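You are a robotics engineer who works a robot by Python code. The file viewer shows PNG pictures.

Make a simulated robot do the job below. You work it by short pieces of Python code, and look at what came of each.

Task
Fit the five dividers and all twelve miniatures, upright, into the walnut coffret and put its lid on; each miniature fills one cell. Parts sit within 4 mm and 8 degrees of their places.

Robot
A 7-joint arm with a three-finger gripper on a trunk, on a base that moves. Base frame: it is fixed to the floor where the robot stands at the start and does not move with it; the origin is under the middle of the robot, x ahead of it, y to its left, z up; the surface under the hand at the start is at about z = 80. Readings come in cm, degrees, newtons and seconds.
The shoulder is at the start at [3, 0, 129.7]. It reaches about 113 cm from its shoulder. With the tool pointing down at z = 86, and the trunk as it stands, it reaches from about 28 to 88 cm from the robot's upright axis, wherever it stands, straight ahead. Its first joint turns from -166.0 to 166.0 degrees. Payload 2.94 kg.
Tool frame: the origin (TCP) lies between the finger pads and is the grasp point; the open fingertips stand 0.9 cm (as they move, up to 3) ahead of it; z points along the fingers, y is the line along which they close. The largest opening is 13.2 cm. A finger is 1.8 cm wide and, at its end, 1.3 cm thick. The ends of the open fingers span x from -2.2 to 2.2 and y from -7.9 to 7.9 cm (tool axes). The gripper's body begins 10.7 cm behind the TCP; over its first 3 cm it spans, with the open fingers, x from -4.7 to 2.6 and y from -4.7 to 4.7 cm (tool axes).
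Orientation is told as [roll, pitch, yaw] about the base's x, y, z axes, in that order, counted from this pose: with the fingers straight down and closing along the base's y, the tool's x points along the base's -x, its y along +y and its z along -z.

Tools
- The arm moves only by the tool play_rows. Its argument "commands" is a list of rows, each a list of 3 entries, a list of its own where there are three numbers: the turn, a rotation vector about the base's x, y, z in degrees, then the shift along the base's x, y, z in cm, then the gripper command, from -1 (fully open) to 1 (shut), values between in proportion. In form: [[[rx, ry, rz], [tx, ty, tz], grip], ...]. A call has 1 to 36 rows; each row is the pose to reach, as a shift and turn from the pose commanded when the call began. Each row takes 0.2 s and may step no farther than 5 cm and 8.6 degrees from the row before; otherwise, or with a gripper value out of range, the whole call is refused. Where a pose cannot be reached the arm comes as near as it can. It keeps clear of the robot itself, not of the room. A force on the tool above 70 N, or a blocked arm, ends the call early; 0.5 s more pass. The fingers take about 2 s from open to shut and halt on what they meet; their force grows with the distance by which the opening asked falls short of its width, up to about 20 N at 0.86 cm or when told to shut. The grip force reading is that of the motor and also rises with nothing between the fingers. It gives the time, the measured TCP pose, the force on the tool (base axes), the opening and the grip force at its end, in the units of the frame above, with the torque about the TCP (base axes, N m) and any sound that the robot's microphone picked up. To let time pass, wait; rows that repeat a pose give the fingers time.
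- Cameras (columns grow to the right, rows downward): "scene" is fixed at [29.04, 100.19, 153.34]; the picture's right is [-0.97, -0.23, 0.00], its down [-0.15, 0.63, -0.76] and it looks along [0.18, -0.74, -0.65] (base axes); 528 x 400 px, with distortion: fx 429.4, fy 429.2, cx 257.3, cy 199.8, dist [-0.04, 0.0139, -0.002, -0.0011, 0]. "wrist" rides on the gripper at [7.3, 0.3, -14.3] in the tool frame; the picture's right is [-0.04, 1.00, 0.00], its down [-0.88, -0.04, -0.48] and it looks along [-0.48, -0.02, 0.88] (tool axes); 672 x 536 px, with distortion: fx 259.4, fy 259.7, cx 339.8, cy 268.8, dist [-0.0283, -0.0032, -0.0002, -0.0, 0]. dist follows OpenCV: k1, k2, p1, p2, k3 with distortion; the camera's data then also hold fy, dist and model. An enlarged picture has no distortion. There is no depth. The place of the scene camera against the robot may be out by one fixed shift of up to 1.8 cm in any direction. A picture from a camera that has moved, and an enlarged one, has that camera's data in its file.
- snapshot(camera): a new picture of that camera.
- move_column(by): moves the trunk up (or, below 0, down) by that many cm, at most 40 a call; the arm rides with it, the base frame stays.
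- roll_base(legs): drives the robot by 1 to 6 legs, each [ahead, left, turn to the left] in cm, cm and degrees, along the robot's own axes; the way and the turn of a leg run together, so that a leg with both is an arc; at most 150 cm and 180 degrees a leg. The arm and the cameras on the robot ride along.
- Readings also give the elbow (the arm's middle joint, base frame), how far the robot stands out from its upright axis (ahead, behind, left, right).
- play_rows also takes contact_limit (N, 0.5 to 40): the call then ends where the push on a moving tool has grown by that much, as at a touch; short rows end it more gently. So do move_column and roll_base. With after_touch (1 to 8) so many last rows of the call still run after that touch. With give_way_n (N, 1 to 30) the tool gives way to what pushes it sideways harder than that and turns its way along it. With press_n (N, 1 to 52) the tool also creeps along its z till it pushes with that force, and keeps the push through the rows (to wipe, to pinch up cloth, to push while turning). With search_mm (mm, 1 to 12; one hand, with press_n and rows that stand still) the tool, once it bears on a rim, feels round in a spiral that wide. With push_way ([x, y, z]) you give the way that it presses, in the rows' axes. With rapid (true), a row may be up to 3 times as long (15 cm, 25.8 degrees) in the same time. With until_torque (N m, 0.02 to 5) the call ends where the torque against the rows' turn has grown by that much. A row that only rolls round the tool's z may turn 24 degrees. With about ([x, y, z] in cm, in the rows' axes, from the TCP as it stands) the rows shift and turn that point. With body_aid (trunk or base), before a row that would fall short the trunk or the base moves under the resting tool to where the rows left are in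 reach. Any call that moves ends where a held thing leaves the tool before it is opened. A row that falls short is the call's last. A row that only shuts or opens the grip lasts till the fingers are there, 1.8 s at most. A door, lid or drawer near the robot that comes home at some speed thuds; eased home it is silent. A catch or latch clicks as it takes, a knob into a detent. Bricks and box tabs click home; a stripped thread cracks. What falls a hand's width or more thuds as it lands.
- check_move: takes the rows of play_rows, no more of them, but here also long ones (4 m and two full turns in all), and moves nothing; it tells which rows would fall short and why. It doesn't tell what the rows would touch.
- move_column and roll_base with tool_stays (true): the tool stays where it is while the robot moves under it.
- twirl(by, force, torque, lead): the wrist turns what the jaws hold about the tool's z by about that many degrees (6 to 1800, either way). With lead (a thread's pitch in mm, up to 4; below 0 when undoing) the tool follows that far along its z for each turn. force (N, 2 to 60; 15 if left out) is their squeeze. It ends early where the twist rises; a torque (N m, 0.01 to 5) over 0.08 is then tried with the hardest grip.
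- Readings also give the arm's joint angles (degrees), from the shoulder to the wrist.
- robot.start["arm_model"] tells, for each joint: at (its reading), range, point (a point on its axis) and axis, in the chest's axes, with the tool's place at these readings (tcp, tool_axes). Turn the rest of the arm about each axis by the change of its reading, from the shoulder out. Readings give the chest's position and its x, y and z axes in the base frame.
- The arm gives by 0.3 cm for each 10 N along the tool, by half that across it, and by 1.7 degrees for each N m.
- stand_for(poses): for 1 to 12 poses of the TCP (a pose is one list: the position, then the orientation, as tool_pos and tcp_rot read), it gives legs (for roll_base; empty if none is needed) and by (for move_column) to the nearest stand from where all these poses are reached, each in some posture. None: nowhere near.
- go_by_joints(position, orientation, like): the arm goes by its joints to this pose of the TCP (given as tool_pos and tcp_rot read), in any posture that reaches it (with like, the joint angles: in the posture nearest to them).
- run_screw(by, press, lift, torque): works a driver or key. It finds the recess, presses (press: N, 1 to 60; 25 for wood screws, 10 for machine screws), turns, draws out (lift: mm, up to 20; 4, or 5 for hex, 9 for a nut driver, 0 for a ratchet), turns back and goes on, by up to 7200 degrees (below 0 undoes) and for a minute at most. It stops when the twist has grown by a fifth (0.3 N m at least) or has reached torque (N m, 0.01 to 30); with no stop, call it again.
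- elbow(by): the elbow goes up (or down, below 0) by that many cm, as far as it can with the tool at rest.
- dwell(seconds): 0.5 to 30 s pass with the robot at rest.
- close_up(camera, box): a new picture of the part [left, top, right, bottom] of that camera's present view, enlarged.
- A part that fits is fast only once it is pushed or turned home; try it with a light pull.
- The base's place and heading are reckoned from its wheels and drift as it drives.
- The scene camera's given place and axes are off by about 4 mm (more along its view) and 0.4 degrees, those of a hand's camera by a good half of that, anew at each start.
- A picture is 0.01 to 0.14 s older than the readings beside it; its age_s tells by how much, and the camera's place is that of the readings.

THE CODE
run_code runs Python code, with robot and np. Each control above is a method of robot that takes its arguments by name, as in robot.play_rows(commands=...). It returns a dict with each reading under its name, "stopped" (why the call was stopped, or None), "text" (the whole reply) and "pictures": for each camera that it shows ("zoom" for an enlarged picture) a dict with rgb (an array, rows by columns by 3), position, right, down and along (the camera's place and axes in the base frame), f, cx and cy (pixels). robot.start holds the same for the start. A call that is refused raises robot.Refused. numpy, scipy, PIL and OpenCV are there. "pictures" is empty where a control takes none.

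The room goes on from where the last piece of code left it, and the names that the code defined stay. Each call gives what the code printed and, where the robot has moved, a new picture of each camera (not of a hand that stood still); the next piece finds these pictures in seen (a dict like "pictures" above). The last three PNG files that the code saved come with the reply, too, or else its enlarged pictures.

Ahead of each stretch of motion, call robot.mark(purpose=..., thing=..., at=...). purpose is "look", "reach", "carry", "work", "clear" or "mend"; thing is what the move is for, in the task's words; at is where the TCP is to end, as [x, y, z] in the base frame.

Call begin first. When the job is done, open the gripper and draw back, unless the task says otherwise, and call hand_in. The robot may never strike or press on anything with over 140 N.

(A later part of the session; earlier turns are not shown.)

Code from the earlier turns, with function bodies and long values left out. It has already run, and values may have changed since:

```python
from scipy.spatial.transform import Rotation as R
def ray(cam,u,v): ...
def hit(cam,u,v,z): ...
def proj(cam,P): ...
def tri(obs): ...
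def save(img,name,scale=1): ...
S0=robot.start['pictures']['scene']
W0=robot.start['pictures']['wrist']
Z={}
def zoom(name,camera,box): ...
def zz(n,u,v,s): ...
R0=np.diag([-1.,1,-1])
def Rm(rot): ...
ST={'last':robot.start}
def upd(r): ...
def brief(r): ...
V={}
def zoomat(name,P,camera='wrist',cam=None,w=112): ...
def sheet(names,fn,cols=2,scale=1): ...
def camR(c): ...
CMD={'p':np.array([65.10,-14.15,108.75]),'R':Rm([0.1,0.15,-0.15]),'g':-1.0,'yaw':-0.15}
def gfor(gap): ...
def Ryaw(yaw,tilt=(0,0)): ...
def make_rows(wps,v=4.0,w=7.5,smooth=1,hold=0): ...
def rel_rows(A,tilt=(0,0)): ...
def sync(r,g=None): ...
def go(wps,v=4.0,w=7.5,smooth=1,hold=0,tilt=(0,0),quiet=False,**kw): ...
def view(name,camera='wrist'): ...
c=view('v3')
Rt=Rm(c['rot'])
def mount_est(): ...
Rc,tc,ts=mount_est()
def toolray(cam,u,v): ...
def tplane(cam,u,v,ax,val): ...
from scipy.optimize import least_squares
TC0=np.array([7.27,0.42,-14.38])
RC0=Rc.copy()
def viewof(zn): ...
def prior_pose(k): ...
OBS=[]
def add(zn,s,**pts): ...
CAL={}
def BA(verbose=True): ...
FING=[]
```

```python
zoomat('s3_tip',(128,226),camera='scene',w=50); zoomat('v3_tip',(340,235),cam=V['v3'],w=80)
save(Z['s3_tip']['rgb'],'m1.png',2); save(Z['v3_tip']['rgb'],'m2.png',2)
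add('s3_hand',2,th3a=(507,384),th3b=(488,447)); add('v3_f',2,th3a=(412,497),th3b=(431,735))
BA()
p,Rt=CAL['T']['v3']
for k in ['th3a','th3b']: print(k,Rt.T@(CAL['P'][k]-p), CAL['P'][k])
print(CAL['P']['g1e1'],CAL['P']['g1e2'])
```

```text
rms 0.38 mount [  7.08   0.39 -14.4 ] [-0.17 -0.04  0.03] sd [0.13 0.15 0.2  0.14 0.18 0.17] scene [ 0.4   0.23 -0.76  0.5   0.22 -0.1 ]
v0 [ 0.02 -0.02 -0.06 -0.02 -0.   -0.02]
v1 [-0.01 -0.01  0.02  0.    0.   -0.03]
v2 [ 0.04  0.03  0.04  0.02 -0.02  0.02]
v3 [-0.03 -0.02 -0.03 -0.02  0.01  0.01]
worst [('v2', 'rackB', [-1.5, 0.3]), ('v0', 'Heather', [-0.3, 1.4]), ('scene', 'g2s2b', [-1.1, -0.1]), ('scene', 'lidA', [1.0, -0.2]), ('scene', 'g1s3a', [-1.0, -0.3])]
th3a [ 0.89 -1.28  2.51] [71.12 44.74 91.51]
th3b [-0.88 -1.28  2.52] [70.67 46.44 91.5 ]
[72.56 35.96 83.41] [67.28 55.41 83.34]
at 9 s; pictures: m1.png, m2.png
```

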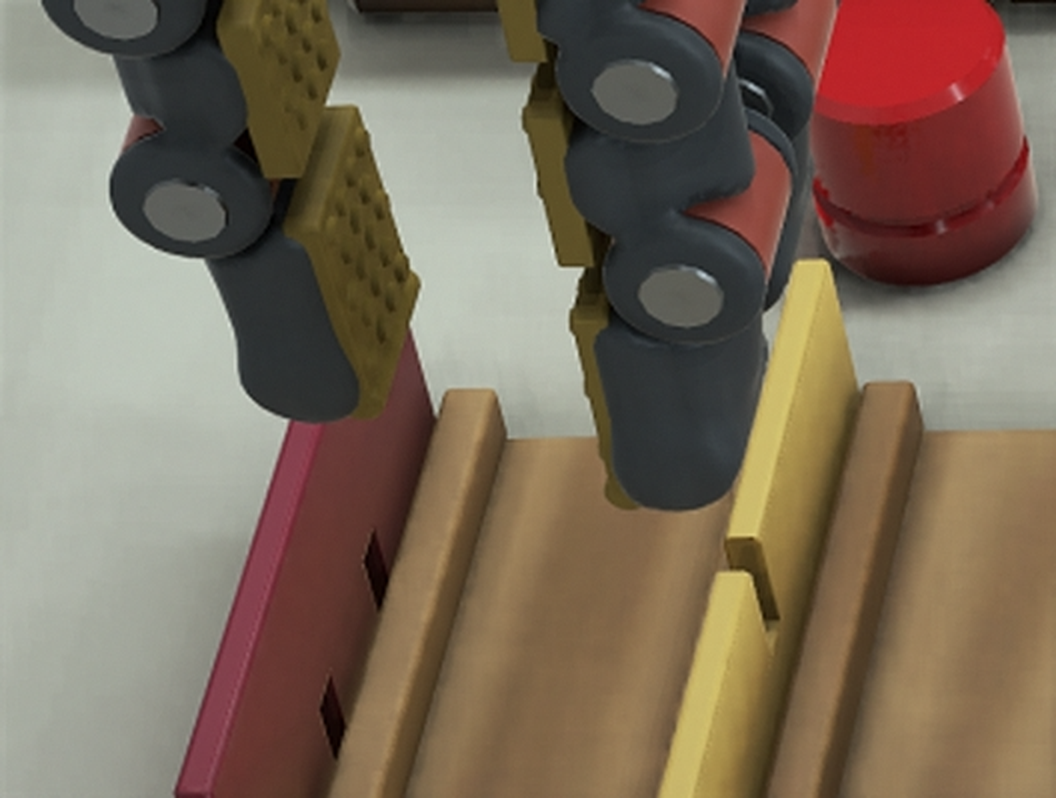

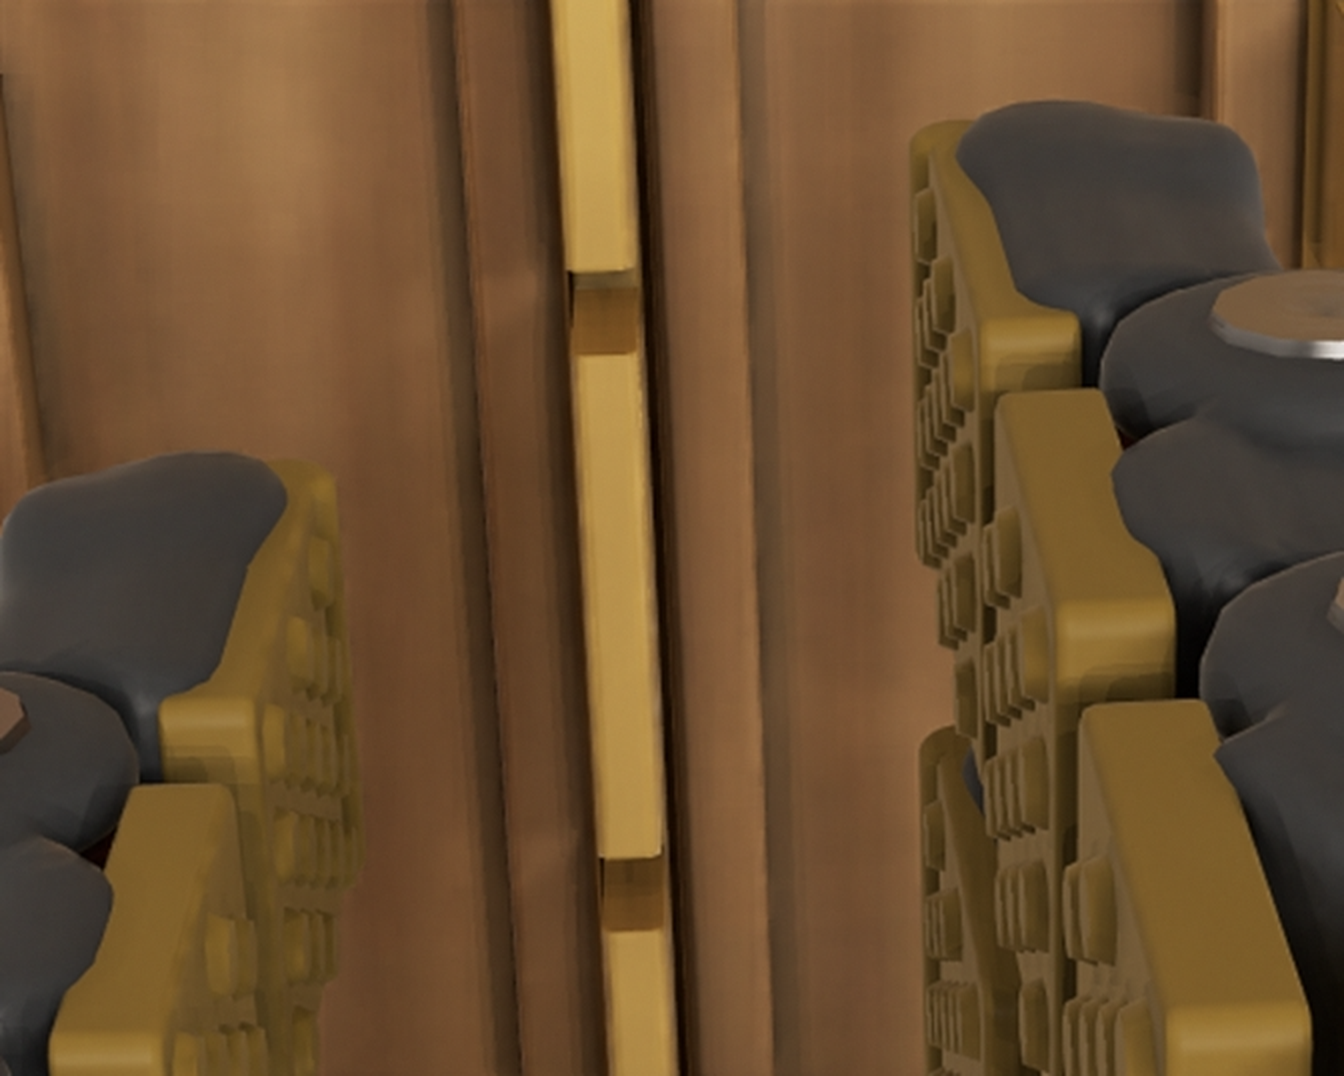

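```python
def nrm(zn,u,v,s):
    z=Z[zn]; return (((u+0.5)/s-0.5-z['cx'])/z['f'],((v+0.5)/s-0.5-z['cy'])/z['f'])
FING=[(*nrm('v3_f',412,497,2),(0.89,-1.2,2.5),(0.04,0.06)),(*nrm('v3_f',767,290,2),(2.2,1.2,2.5),(0.04,0.08))]
BA()
P=CAL['P']; m=(P['g1e1']+P['g1e2'])/2; d=P['g1e2']-P['g1e1']; yw=np.degrees(np.arctan2(d[1],d[0])); print(m,yw)
r=go([([m[0],m[1],88],yw,2.0,3),([m[0],m[1],84.5],yw,1.6,1.5)],hold=1,quiet=True); brief(r)
def grip(gap,n=1,**kw):
    g=gfor(gap); r=upd(robot.play_rows(commands=[[[0,0,0],[0,0,0],g]]*n,**kw)); CMD['g']=g; brief(r); return r
r=grip(0,2)
view('v4'); zoomat('v4_f',(340,160),cam=V['v4'],w=330); zoomat('s4',[m[0],m[1],83],camera='scene',w=100)
save(Z['v4_f']['rgb'],'m1.png',1.5); save(Z['s4']['rgb'],'m2.png',2)
```

```text
rms 0.38 mount [  7.08   0.47 -14.41] [-0.16 -0.04  0.  ] sd [0.08 0.06 0.16 0.13 0.16 0.14] scene [ 0.37  0.1  -0.85  0.48  0.21 -0.07]
v0 [ 0.04 -0.02 -0.06 -0.02 -0.   -0.01]
v1 [-0.01 -0.01  0.02  0.    0.01 -0.03]
v2 [ 0.05  0.03  0.03  0.02 -0.02  0.02]
v3 [-0.04 -0.02 -0.02 -0.02  0.02  0.01]
worst [('v2', 'rackB', [-1.5, 0.3]), ('v0', 'Heather', [-0.3, 1.4]), ('scene', 'g2s2b', [-1.1, -0.1]), ('scene', 'lidA', [1.1, -0.2]), ('scene', 'g1s3a', [-1.0, -0.3])]
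[69.85 45.65 83.43] 105.22124836266215
{'stopped': None, 'time_s': 10.4, 'tool_pos': [69.82, 45.6, 84.54], 'tcp_rot': [0.0, 0.0, 105.3], 'ft_force': [-0.3, -0.6, 0.0], 'torque': [-0.03, 0.02, 0.0], 'finger_gap': 1.67, 'grasp_force': 0.0, 'joint angles': [-39.0, 52.4, 25.7, 67.9, 0.1, 33.6, -66.5]}
   ["joints allow a turn about the tool's z of: [230.0, -100.0]"]
{'stopped': None, 'time_s': 11.5, 'tool_pos': [69.84, 45.57, 84.52], 'tcp_rot': [0.1, 0.0, 105.3], 'ft_force': [0.9, -0.4, 0.0], 'torque': [-0.03, -0.02, -0.01], 'finger_gap': 0.42, 'grasp_force': 18.1, 'joint angles': [-39.0, 52.5, 25.6, 67.8, 0.1, 33.8, -66.5]}
   ['mean force: [-0.27, -0.07, -0.01]', "joints allow a turn about the tool's z of: [230.0, -100.0]"]
at 12 s; pictures: scene, wrist, m1.png, m2.png
```

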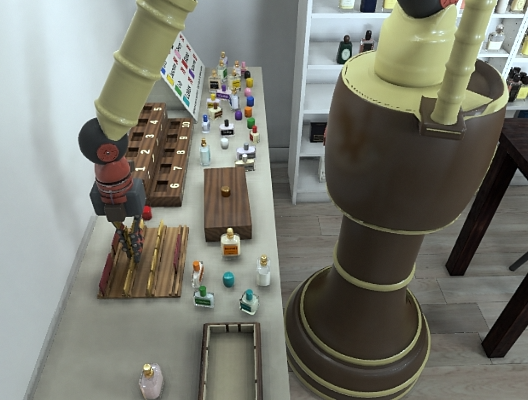

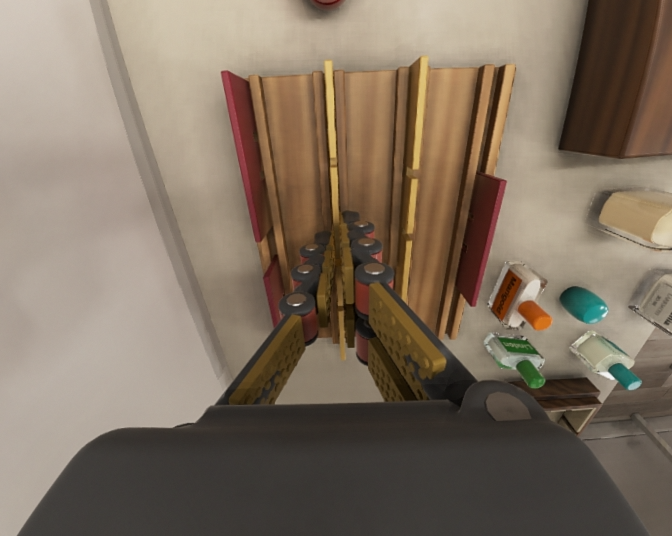

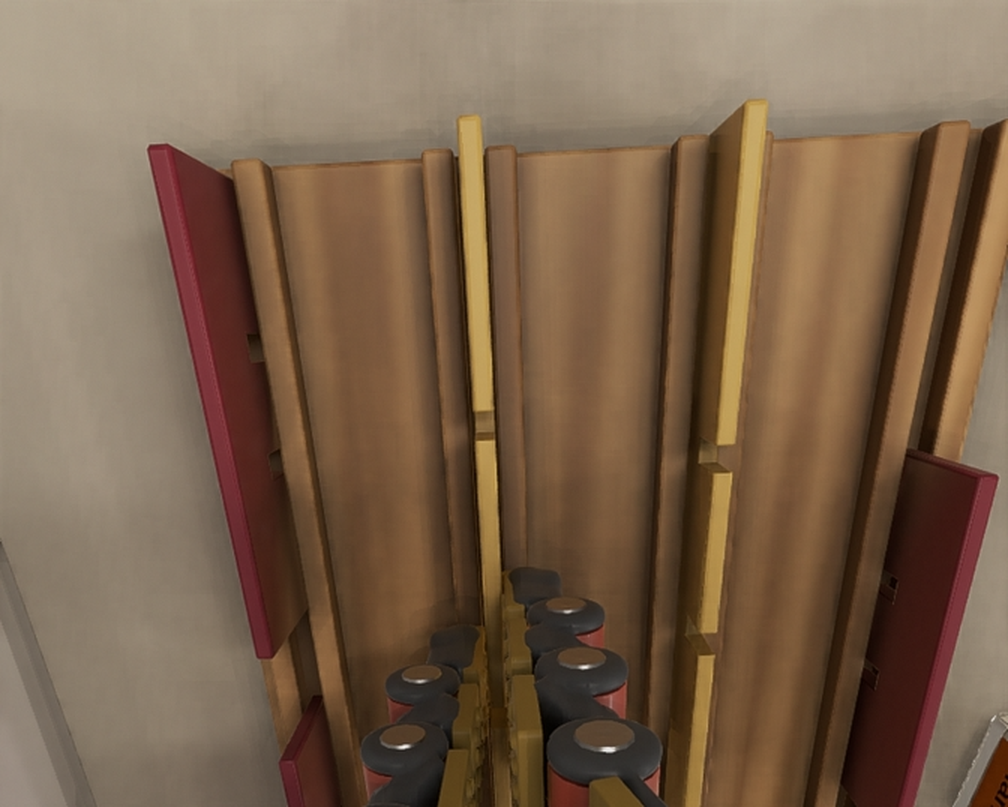

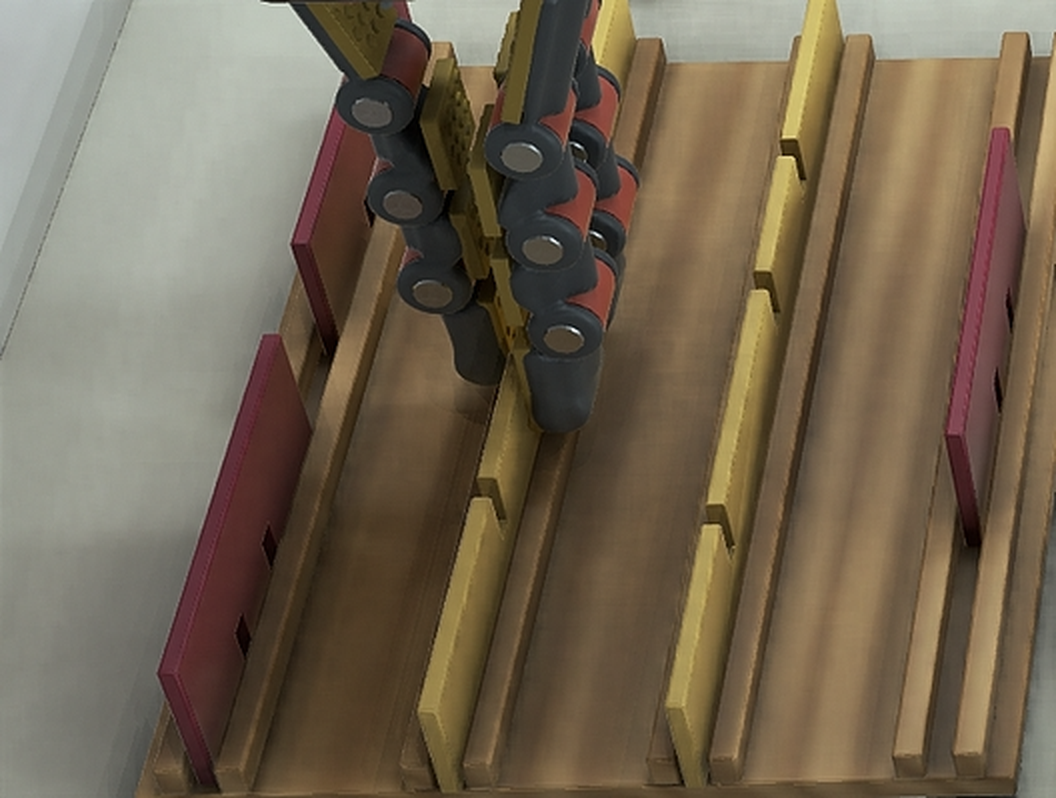

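```python
zoomat('v4_min',(560,325),cam=V['v4'],w=170); zoomat('v4_end',(342,330),cam=V['v4'],w=100); zoomat('v4_cof',(560,400),cam=V['v4'],w=110)
add('v4_f',1.5,g2e1=(756,101),g2s1a=(727,444),g2s1b=(723,473),g2s2a=(710,632),g2s2b=(707,655),r2e1=(158,148),r2e2=(264,658),r3e1=(987,476),r1e1=(288,762))
def ccam(zn):
    z=dict(Z[zn]); o,M=CAL['C'][viewof(zn)]; z.update(position=o,right=M[:,0],down=M[:,1],along=M[:,2]); return z
def H(zn,u,v,z,s=1): return hit(ccam(zn),(u+0.5)/s-0.5,(v+0.5)/s-0.5,z)
add('s_cof',2,cofLipA=(725,106),cofLipB=(271,116),cofShA=(747,114)); add('v2_cof',1,cofLipA=(392,151),cofShA=(388,137)); add('v3_min',2,cofLipA=(1042,1059),cofShA=(1035,983))
BA()
for k in ['cofLipA','cofShA']: print(k,CAL['P'][k])
zl=CAL['P']['cofLipA'][2]
Pe=np.array([H('s_cof',u,v,zl,2) for u,v in [(305,132),(445,129),(473,128),(550,127),(580,126),(688,124)]]); print(Pe)
Ps=np.array([H('s_cof',u,v,zl,2) for u,v in [(271,116),(222,797),(725,106),(755,797)]]); print(Ps,[np.degrees(np.arctan2(*(Ps[i+1]-Ps[i])[1::-1])) for i in (0,2)])
print('far lip corner',H('v2_cof',1152-672,493,zl), 'far groove',H('v2_cof',1063-672,511,zl))
sheet(['v4_min','v4_end','v4_cof'],'m1.png')
```

```text
rms 0.5 mount [  7.11   0.48 -14.42] [-0.23 -0.05 -0.01] sd [0.08 0.05 0.16 0.12 0.14 0.13] scene [ 0.32  0.04 -0.76  0.53  0.17 -0.06]
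v0 [ 0.03 -0.01 -0.07 -0.01  0.   -0.03]
v1 [-0.01 -0.    0.03  0.01  0.01 -0.03]
v2 [ 0.05  0.04  0.04  0.01 -0.04  0.02]
v3 [-0.02 -0.02  0.02 -0.01  0.03  0.01]
v4 [-0.02 -0.02 -0.05  0.    0.   -0.01]
worst [('v2', 'cofShA', [-1.3, -5.0]), ('v0', 'Heather', [-0.3, 1.4]), ('v2', 'rackB', [-1.4, 0.3]), ('scene', 'g2s2b', [-1.1, -0.1]), ('scene', 'lidA', [1.1, -0.2])]
cofLipA [39.76 56.34 83.4 ]
cofShA [39.45 55.81 82.41]
[[48.29 59.04 83.4 ]
 [45.43 58.28 83.4 ]
 [44.86 58.12 83.4 ]
 [43.28 57.72 83.4 ]
 [42.67 57.54 83.4 ]
 [40.45 56.96 83.4 ]]
[[49.12 58.84 83.4 ]
 [45.38 72.66 83.4 ]
 [39.79 56.35 83.4 ]
 [35.87 70.38 83.4 ]] [np.float64(105.1352815910845), np.float64(105.62974429307603)]
far lip corner [34.18 76.87 83.4 ] far groove [37.74 77.18 83.4 ]
at 12 s; pictures: m1.png
```

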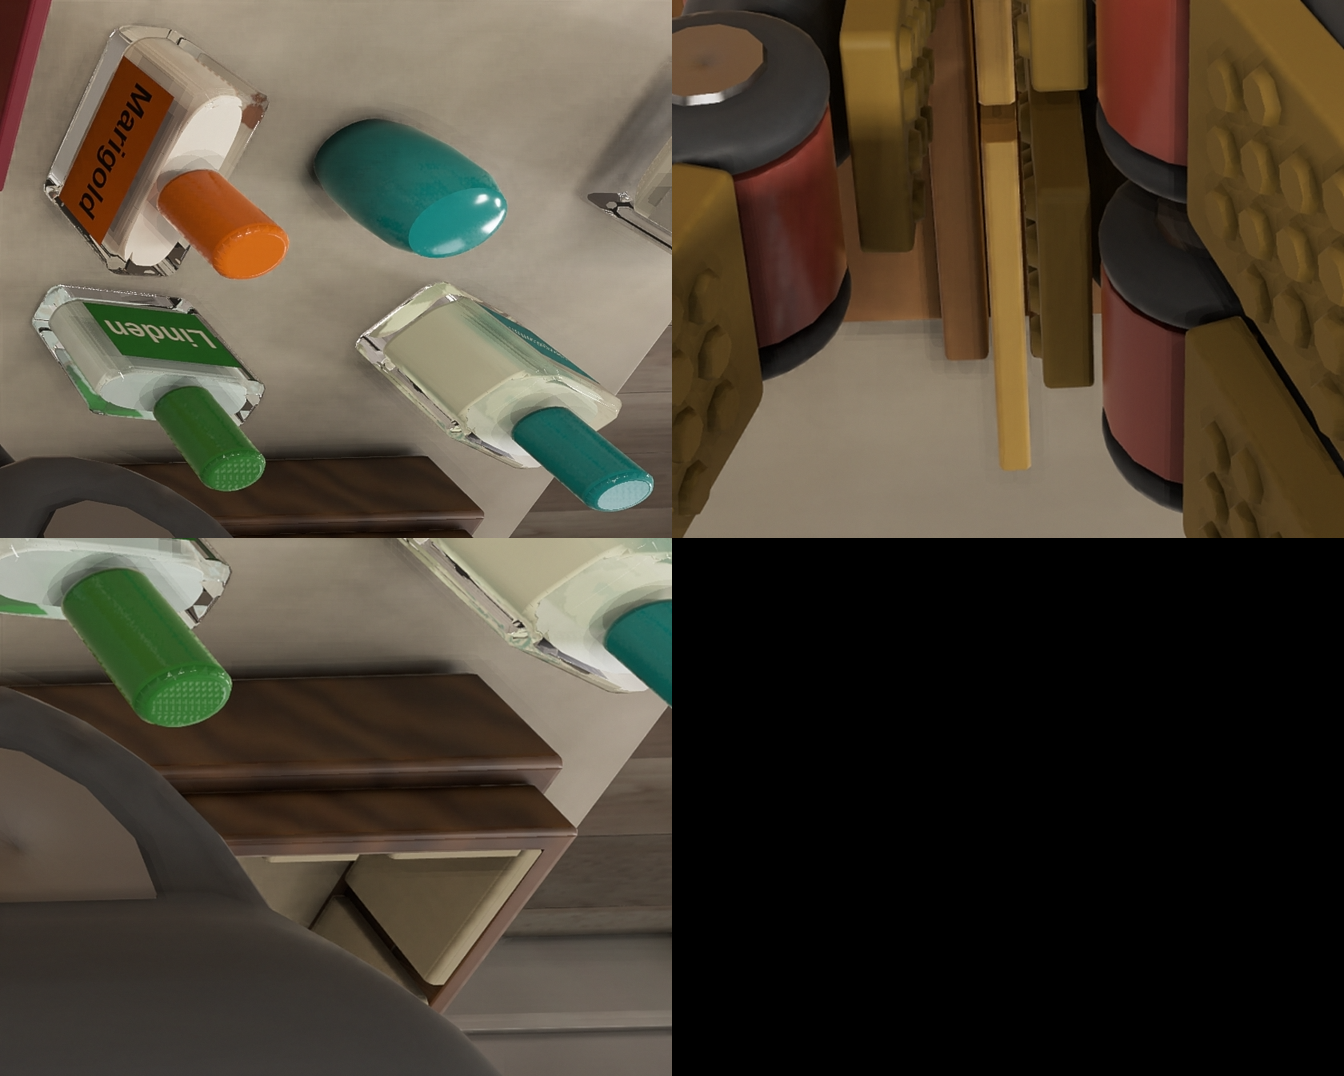

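```python
OBS[:]=[o for o in OBS if not (o[0]=='v2' and o[1]=='cofShA')]
add('v4_min',1,Marigold=(252,253),Linden=(233,470),Hyacinth=(620,492),tealcap=(455,222)); add('v4_cof',1,cofLipA=(577,830-538),cofShA=(562,764-538))
robot.mark(purpose='carry',thing='first long divider',at=[42.46,68.04,84.6])
p=CMD['p']
r=go([([p[0],p[1],87],None,None,1.5),([p[0]-1,p[1]+1,91.5],None,None,3),([45,66,91.5],105.3,None),([42.46,68.04,88.6],105.3,None,2)],hold=1)
view('v5'); zoomat('v5_a',(335,120),cam=V['v5'],w=200); zoomat('v5_b',(342,320),cam=V['v5'],w=130); zoomat('s5',(230,345),camera='scene',w=110)
save(Z['v5_a']['rgb'],'m1.png',2); save(Z['v5_b']['rgb'],'m2.png',1.5); save(Z['s5']['rgb'],'m3.png',2)
```

```text
cmd [42.46 68.04 88.6 ] 105.3
{'stopped': None, 'time_s': 15.0, 'tool_pos': [42.32, 67.99, 88.78], 'tcp_rot': [0.1, 0.0, 105.3], 'ft_force': [-0.3, -0.1, -0.1], 'torque': [-0.01, 0.03, 0.04], 'finger_gap': 0.42, 'grasp_force': 17.5, 'joint angles': [-68.8, 50.7, 24.1, 66.5, 0.1, 38.4, -36.6]}
   ["joints allow a turn about the tool's z of: [200.0, -130.0]"]
at 15 s; pictures: scene, wrist, m1.png, m2.png, m3.png
```

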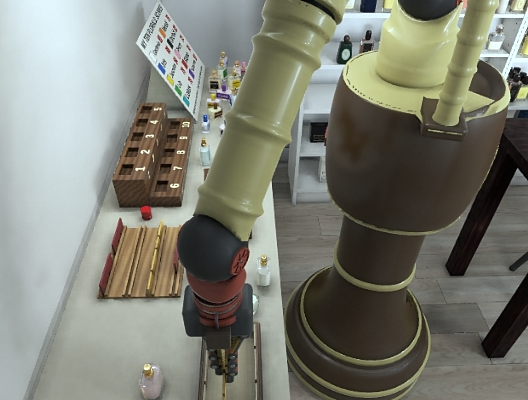

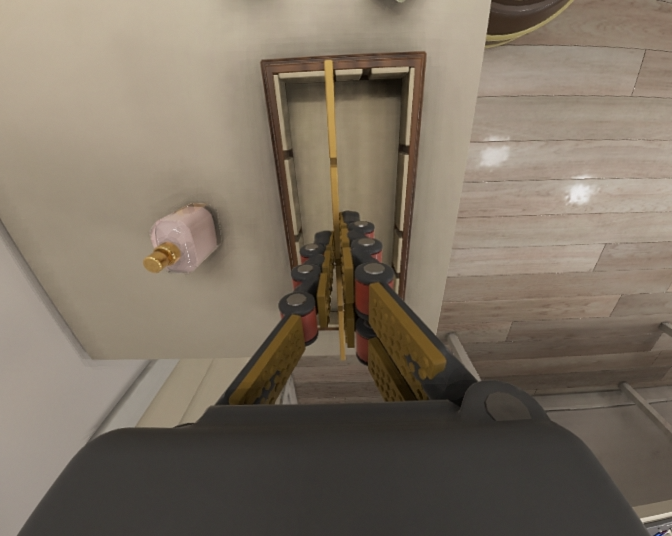

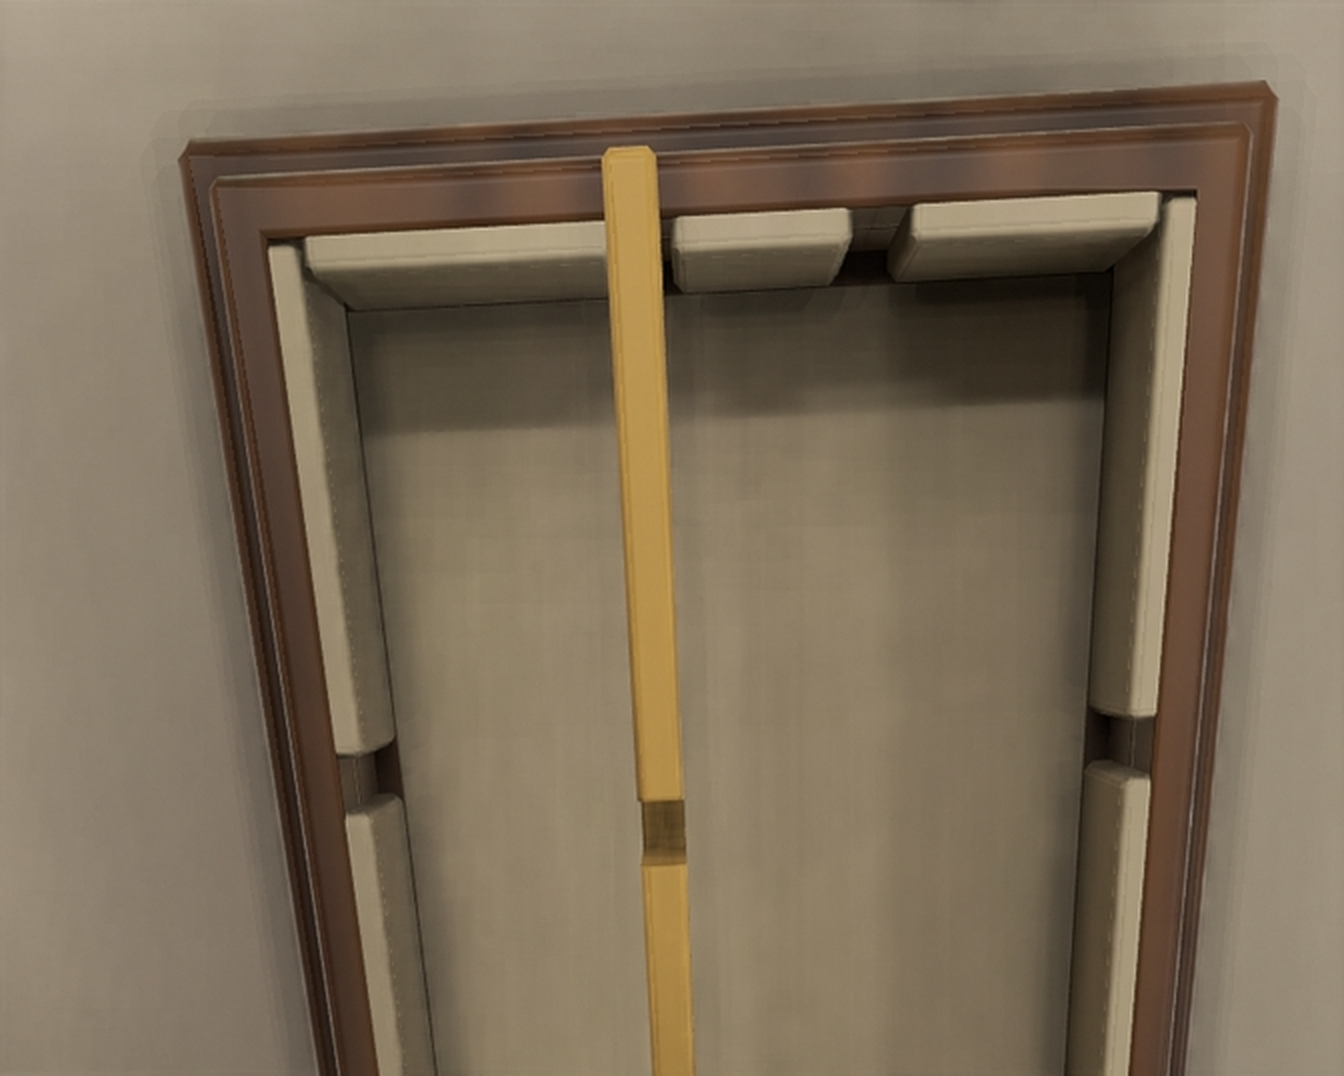

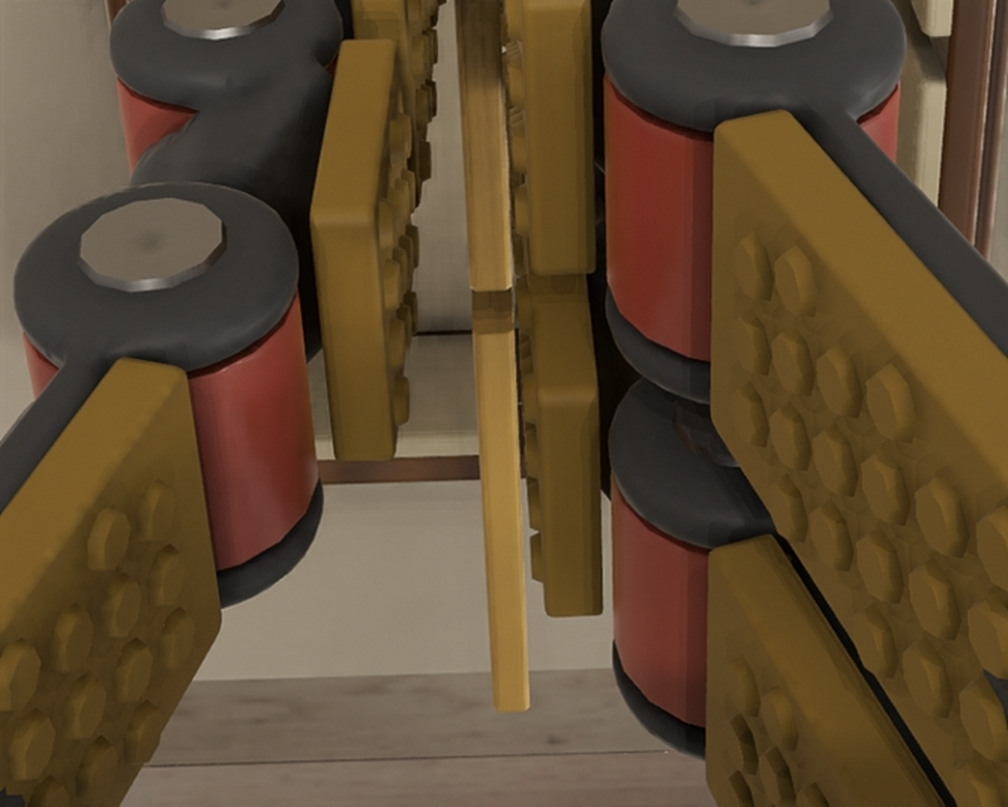

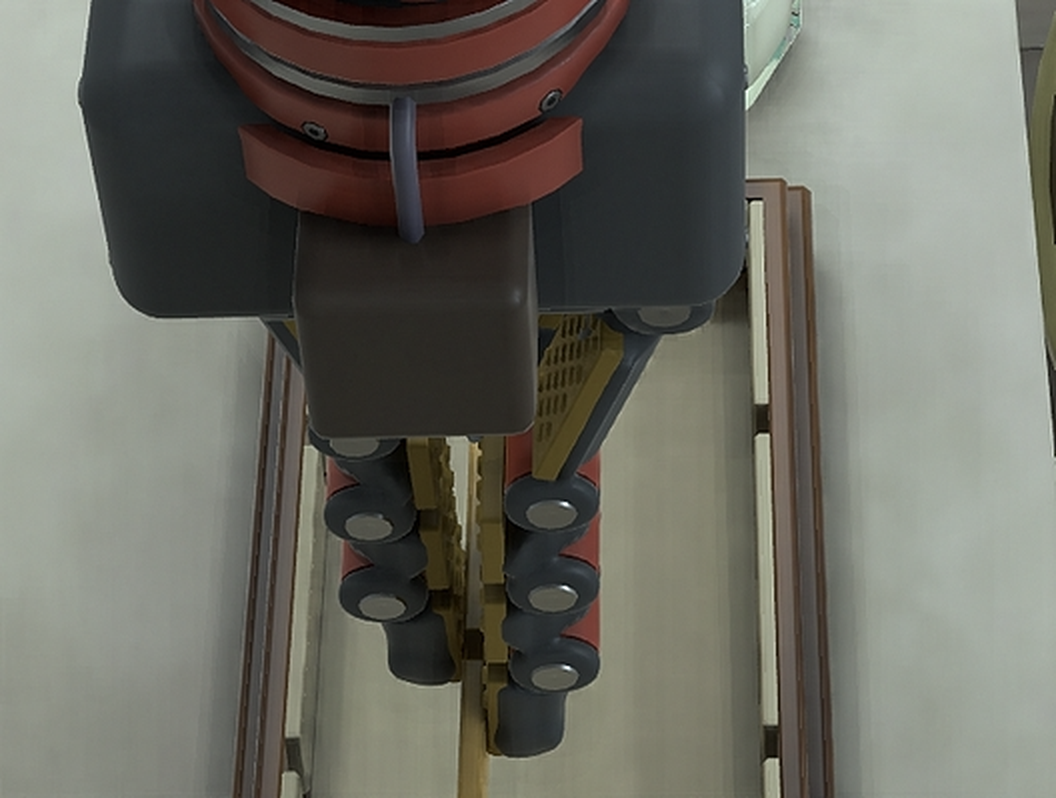

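```python
zoomat('v5_c',(345,250),cam=V['v5'],w=170)
save(Z['v5_c']['rgb'],'m1.png',2)
add('v5_a',2,cofLipA=(1250,126),cofLipB=(212,181),cofShA=(1277,97),gr2a=(849,209),gr2b=(913,205),gr1b=(675,218),sgL1a=(337,753),sgL1b=(345,814),sgR1a=(1154,716),sgR1b=(1150,778))
add('s_cof',2,gr1b=(474,128),gr2a=(549,126),gr2b=(580,125),sgL1a=(279,323),sgL1b=(276,353),sgR1a=(708,315),sgR1b=(709,342))
BA()
for k in ['cofLipA','cofLipB','cofShA','gr1b','gr2a','gr2b','sgL1a','sgL1b','sgR1a','sgR1b','g1e1','g1e2']: print(k,CAL['P'][k])
def T(zn,u,v,zt,s=1):
    z=Z[zn]; a,b=nrm(zn,u,v,s); d=CAL['Rc']@[a,b,1]; o=CAL['tc']; return o+d*(zt-o[2])/d[2]
zt=CAL['T']['v4'][0][2]-CAL['P']['g2e1'][2]; print('zt',zt)
print('v4 ends',T('v4_f',470,117,zt,1.5),T('v4_end',1016-672,469,zt))
print('v5 ends',T('v5_a',630,150,zt,2),T('v5_b',513,711,zt,1.5),'slot1',T('v5_a',661,800,zt,2),T('v5_a',664,864,zt,2))
p,Rt=CAL['T']['v5']; print(p,R.from_matrix(Rt@R0.T).as_euler('xyz',degrees=True))
zl=CAL['P']['cofLipA'][2]
for k,(zn,u,v,s) in dict(inL=('v5_a',262,232,2),inR=('v5_a',1197,189,2),g1b=('v5_a',675,218,2),g2a=('v5_a',849,209,2),g2b=('v5_a',913,205,2),Lb=('v5_a',377,1075,2),Rb=('v5_a',1135,1075,2),farIn=('v5_b',430,457,1.5),farOut=('v5_b',430,481,1.5),Rfar=('v5_b',940,200,1.5)).items():
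    w=H(zn,u,v,zl,s); print(k,w,Rt.T@(w-p))
```

```text
rms 0.38 mount [  7.08   0.46 -14.38] [-0.2   0.02 -0.06] sd [0.07 0.05 0.16 0.11 0.12 0.11] scene [ 0.34 -0.06 -0.72  0.55  0.27  0.02]
v0 [ 0.07 -0.01 -0.06 -0.01  0.   -0.04]
v1 [ 0.01  0.    0.03  0.01 -0.   -0.03]
v2 [ 0.06  0.03  0.05  0.02 -0.02 -0.01]
v3 [-0.04 -0.03  0.02 -0.01  0.05  0.01]
v4 [-0.05 -0.04 -0.06 -0.01 -0.05  0.04]
v5 [ 0.03  0.05 -0.    0.   -0.01 -0.01]
worst [('v0', 'Heather', [-0.3, 1.5]), ('v2', 'rackB', [-1.4, 0.3]), ('v2', 'Hyacinth', [0.5, 1.1]), ('scene', 'g2s2b', [-1.1, -0.1]), ('scene', 'lidA', [1.1, -0.3])]
cofLipA [39.76 56.27 83.42]
cofLipB [49.06 58.82 83.43]
cofShA [39.4  55.75 82.39]
gr1b [44.79 58.13 83.51]
gr2a [43.22 57.71 83.53]
gr2b [42.64 57.54 83.5 ]
sgL1a [47.32 63.4  83.54]
sgL1b [47.18 64.   83.45]
sgR1a [38.93 61.12 83.44]
sgR1b [38.76 61.7  83.46]
g1e1 [72.48 35.96 83.49]
g1e2 [67.18 55.35 83.43]
zt 1.1462745683644613
v4 ends [10.02  0.03  1.15] [-10.21   0.01   1.15]
v5 ends [10.03  0.02  1.15] [-10.22   0.01   1.15] slot1 [5.63 0.01 1.15] [5.12 0.01 1.15]
[42.37 68.13 88.71] [  0.11   0.04 105.32]
inL [48.58 59.1  83.42] [10.35 -3.61  5.29]
inR [40.08 56.81 83.42] [10.31  5.19  5.31]
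g1b [44.79 58.12 83.42] [10.29  0.3   5.3 ]
g2a [43.22 57.69 83.42] [10.29  1.94  5.3 ]
g2b [42.64 57.52 83.42] [10.3   2.54  5.3 ]
Lb [46.47 66.74 83.42] [ 2.42 -3.6   5.29]
Rb [37.81 64.76 83.42] [2.05 5.28 5.3 ]
farIn [40.65 78.23 83.42] [-10.19  -1.01   5.28]
farOut [40.56 78.62 83.42] [-10.6   -1.04   5.28]
Rfar [35.59 73.01 83.42] [-6.5   5.25  5.3 ]
at 15 s; pictures: m1.png
```

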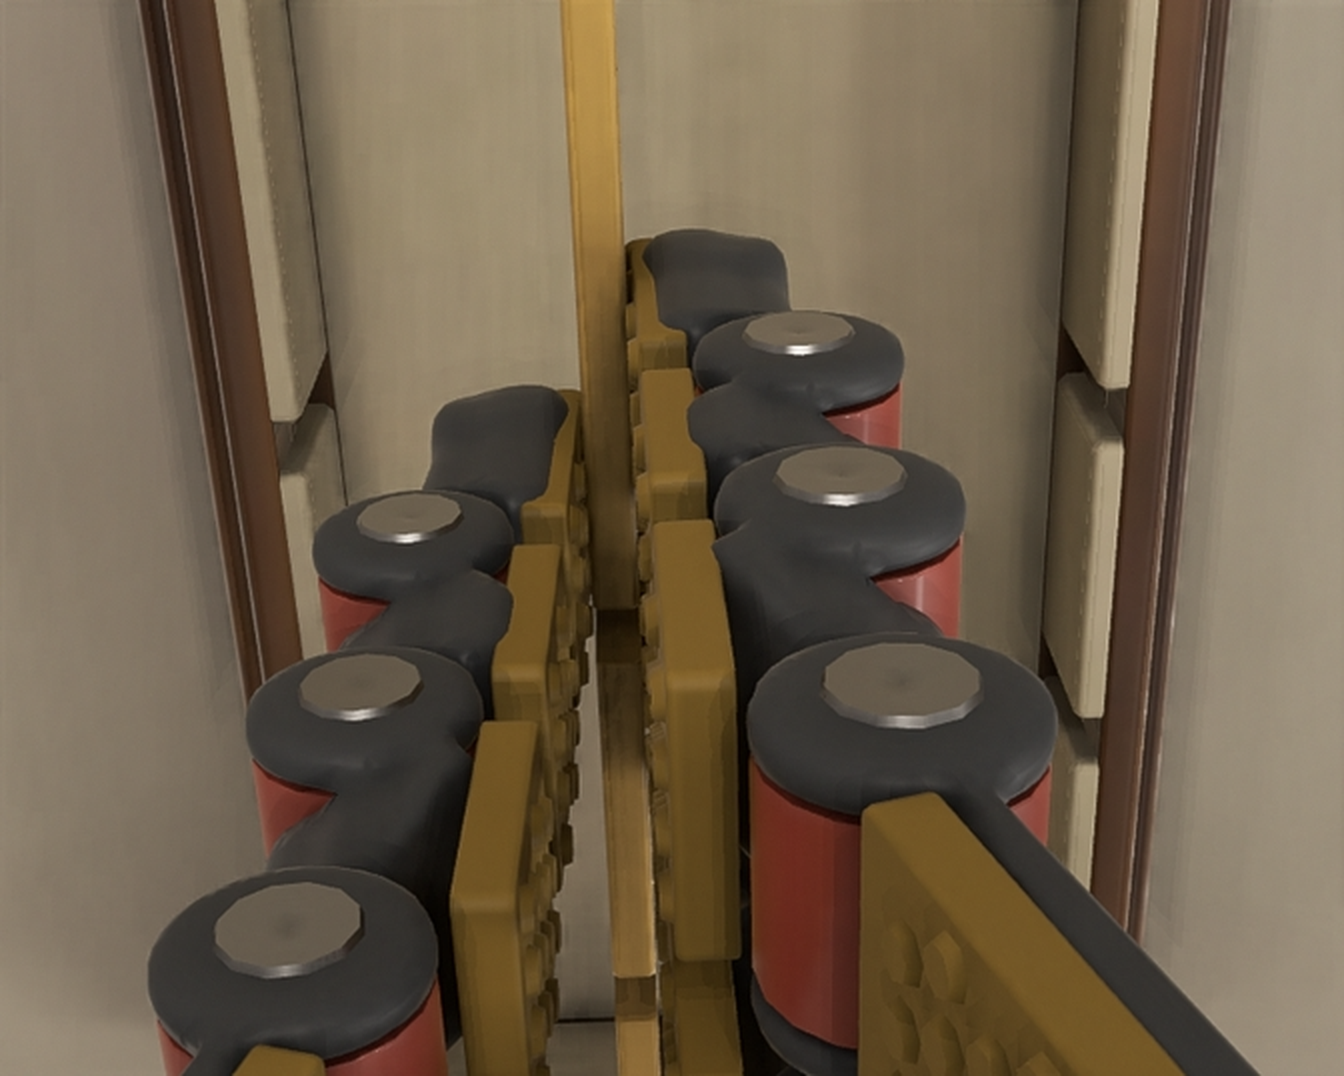

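```python
def zat(zn,u,v,s,Pxy):
    o,d=ray(ccam(zn),(u+0.5)/s-0.5,(v+0.5)/s-0.5); t=((np.array(Pxy[:2])-o[:2])@d[:2])/(d[:2]@d[:2]); return o+d*t
print('floor',zat('v5_a',1112,273,2,H('v5_a',1158,226,83.42,2)), zat('v5_a',347,312,2,H('v5_a',306,268,83.42,2)))
Rt=CAL['T']['v5'][1]
t=CMD['p']+Rt@[0.16,0.02,0]; print(t)
r=go([([t[0],t[1],87.7],105.45,None,0.6),([t[0],t[1],84.35],105.45,None,0.5)],contact_limit=4)
view('v6'); zoomat('v6_a',(335,100),cam=V['v6'],w=250); zoomat('v6_b',(342,330),cam=V['v6'],w=130)
save(Z['v6_a']['rgb'],'m1.png',2); save(Z['v6_b']['rgb'],'m2.png',1.5)
```

```text
floor [40.29 57.2  81.26] [48.17 59.34 81.15]
[42.48 67.88 88.6 ]
cmd [42.25 68.   84.95] 105.3
{'stopped': "stopped in row 10: the force on the tool changed by as much as was asked; the commanded pose now lies on the row's line, as far along as the tool got", 'time_s': 17.6, 'tool_pos': [42.25, 68.0, 84.95], 'tcp_rot': [0.1, 0.1, 105.3], 'ft_force': [-0.2, 0.0, 0.5], 'torque': [-0.05, -0.03, 0.02], 'finger_gap': 0.42, 'grasp_force': 17.7, 'joint angles': [-68.9, 54.3, 24.6, 64.4, 0.0, 36.4, -36.6]}
   ["joints allow a turn about the tool's z of: [200.0, -130.0]", "stopped in row 10: the force on the tool changed by as much as was asked; the commanded pose now lies on the row's line, as far along as the tool got"]
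at 18 s; pictures: scene, wrist, m1.png, m2.png
```

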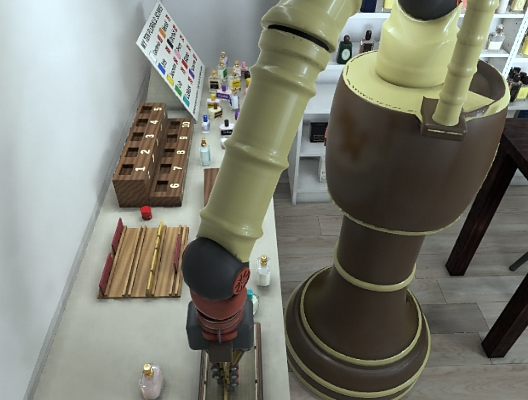

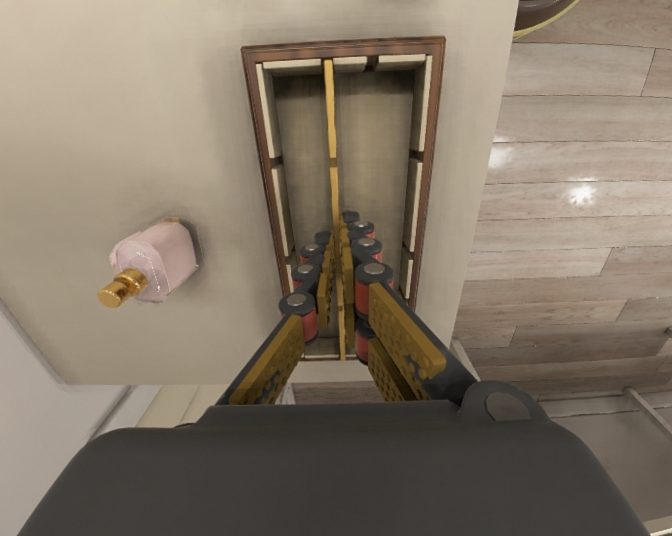

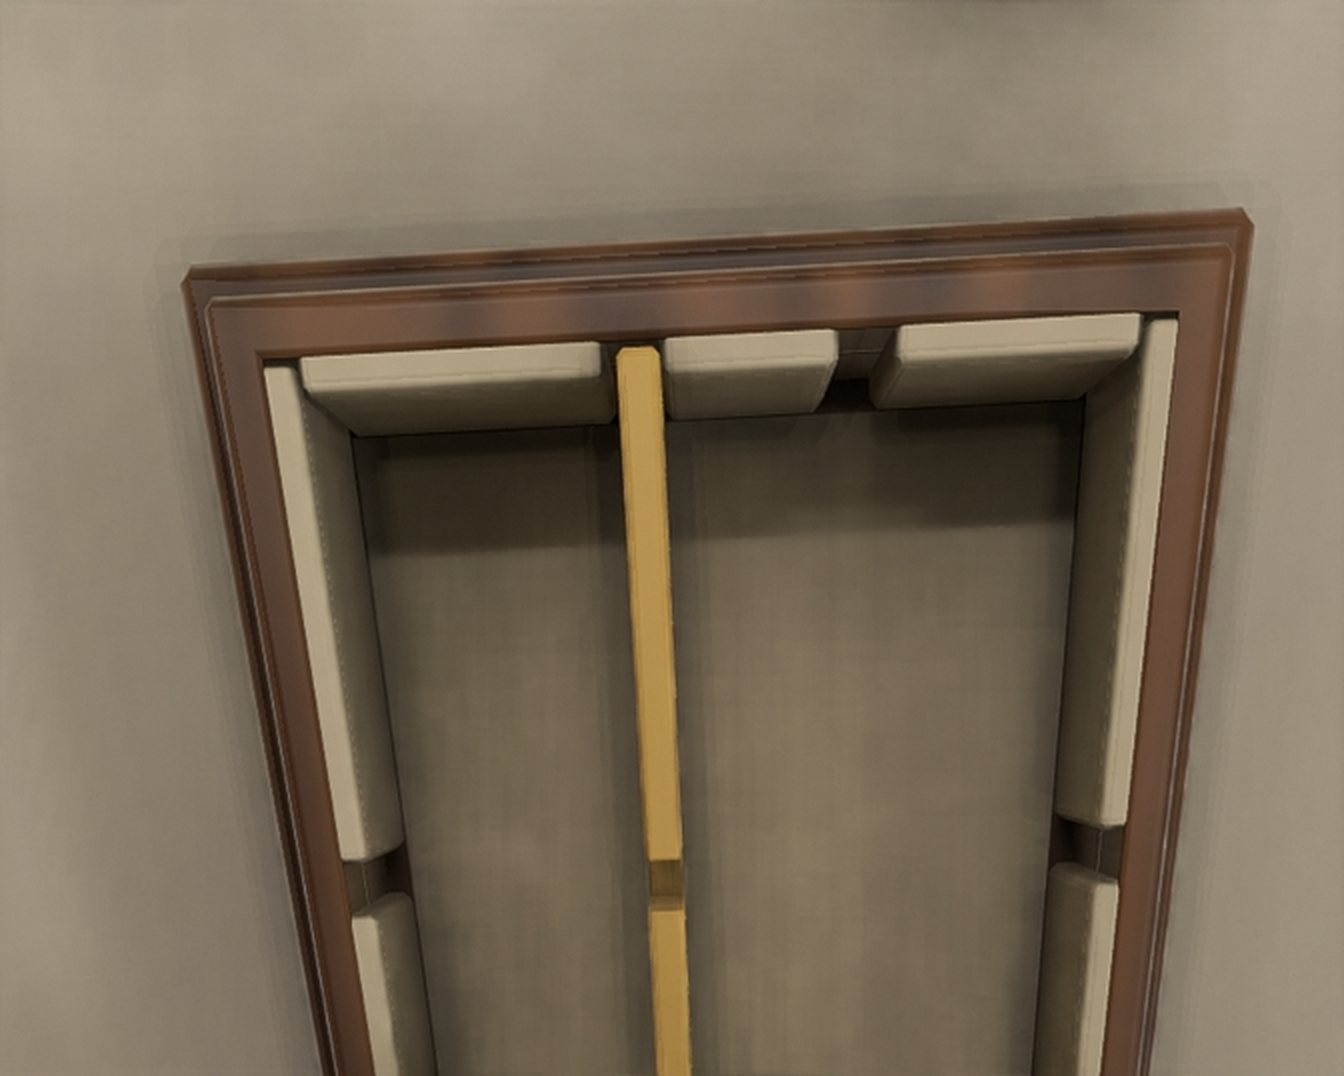

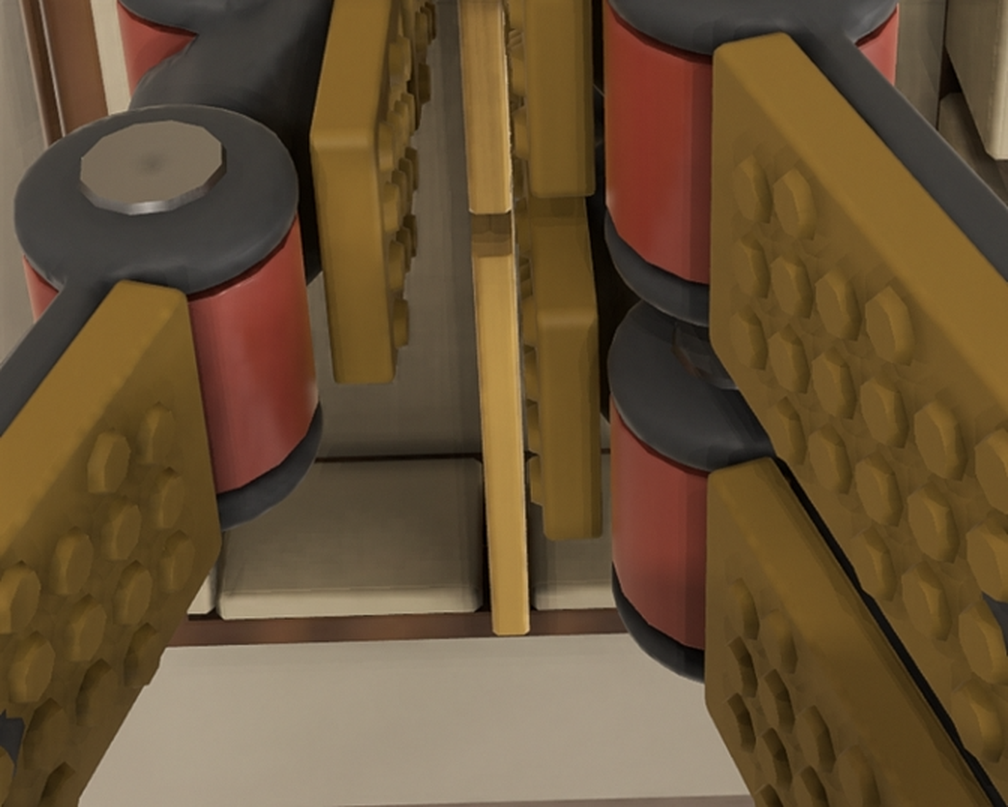

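```python
for k in ['v2','v3','v4','v5','v6']:
    c=V[k]; Rt=camR(c)@RC0.T; pc=c['position']-Rt@TC0; cm=c['cmd'][0] if k!='v6' else np.r_[t[:2],84.95]
    print(k,'tcp-cmd',c['tcp']-cm,'cam-cmd',pc-cm,'rot',c['rot'],R.from_matrix(Rt@R0.T).as_euler('xyz',degrees=True))
CMD['p']=np.array([t[0]-0.1,t[1]-0.0,84.93]); CMD['yaw']=105.42; CMD['R']=Ryaw(105.42)
add('v6_a',2,cofLipA=(1232,245),cofLipB=(206,301),cofShA=(1253,224),gr2a=(836,330),gr2b=(899,326),gr1b=(666,339),sgL1a=(342,859),sgL1b=(351,916),sgR1a=(1126,825),sgR1b=(1119,881))
BA(False); P=CAL['P']; m=(P['g2e1']+P['g2e2'])/2; d=P['g2e2']-P['g2e1']; yw=np.degrees(np.arctan2(d[1],d[0])); print(m,yw,P['cofLipA'])
robot.mark(purpose='clear',thing='first long divider',at=[42.4,67.9,90])
r=grip(1.3)
p=CMD['p']
robot.mark(purpose='reach',thing='second long divider',at=[m[0],m[1],84.6])
r=go([([p[0],p[1],87.5],None,1.3,1.5),([p[0]+2,p[1]-2,91.5],None,1.6,3),([m[0]-2,m[1]+2,91.5],yw,1.8),([m[0],m[1],88],yw,1.8,2.5),([m[0],m[1],84.6],yw,1.6,1.3)],hold=1)
view('v7'); zoomat('v7_f',(340,160),cam=V['v7'],w=330); zoomat('v7_end',(342,330),cam=V['v7'],w=100);zoomat('s7',(230,350),camera='scene',w=110)
save(Z['v7_f']['rgb'],'m1.png',1.5); save(Z['s7']['rgb'],'m2.png',2)
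```

```text
v2 tcp-cmd [-0.12 -0.2   0.14] cam-cmd [-0.17 -0.12  0.09] rot [ 0.1  0.2 78.1] [ 0.14  0.25 78.16]
v3 tcp-cmd [-0.11  0.03  0.01] cam-cmd [-0.1   0.13  0.08] rot [  0.    0.1 105.3] [  0.03   0.14 105.31]
v4 tcp-cmd [-0.01 -0.08  0.02] cam-cmd [0.04 0.04 0.17] rot [  0.1   0.  105.3] [  0.18   0.09 105.16]
v5 tcp-cmd [-0.14 -0.05  0.18] cam-cmd [-0.09  0.14  0.04] rot [  0.1   0.  105.3] [  0.12   0.06 105.33]
v6 tcp-cmd [-0.23  0.12  0.  ] cam-cmd [-0.04  0.15  0.03] rot [  0.1   0.1 105.3] [  0.09   0.11 105.32]
[65.33 44.4  83.4 ] 105.29531055741555 [39.76 56.27 83.41]
{'stopped': None, 'time_s': 18.4, 'tool_pos': [42.28, 67.96, 84.93], 'tcp_rot': [0.1, 0.1, 105.3], 'ft_force': [-0.2, 0.2, 0.4], 'torque': [0.0, 0.04, -0.01], 'finger_gap': 1.29, 'grasp_force': 0.0, 'joint angles': [-68.8, 54.3, 24.6, 64.4, 0.1, 36.5, -36.7]}
   ['mean force: [0.02, 0.07, 0.32]', "joints allow a turn about the tool's z of: [200.0, -130.0]"]
cmd [65.33 44.4  84.6 ] 105.3
{'stopped': None, 'time_s': 22.4, 'tool_pos': [65.32, 44.27, 84.66], 'tcp_rot': [-0.1, 0.2, 105.4], 'ft_force': [-0.3, 0.7, 0.4], 'torque': [0.02, 0.03, 0.01], 'finger_gap': 1.6, 'grasp_force': 0.2, 'joint angles': [-40.9, 46.6, 30.5, 73.8, -0.6, 28.7, -64.1]}
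   ["joints allow a turn about the tool's z of: [230.0, -100.0]"]
at 22 s; pictures: scene, wrist, m1.png, m2.png
```

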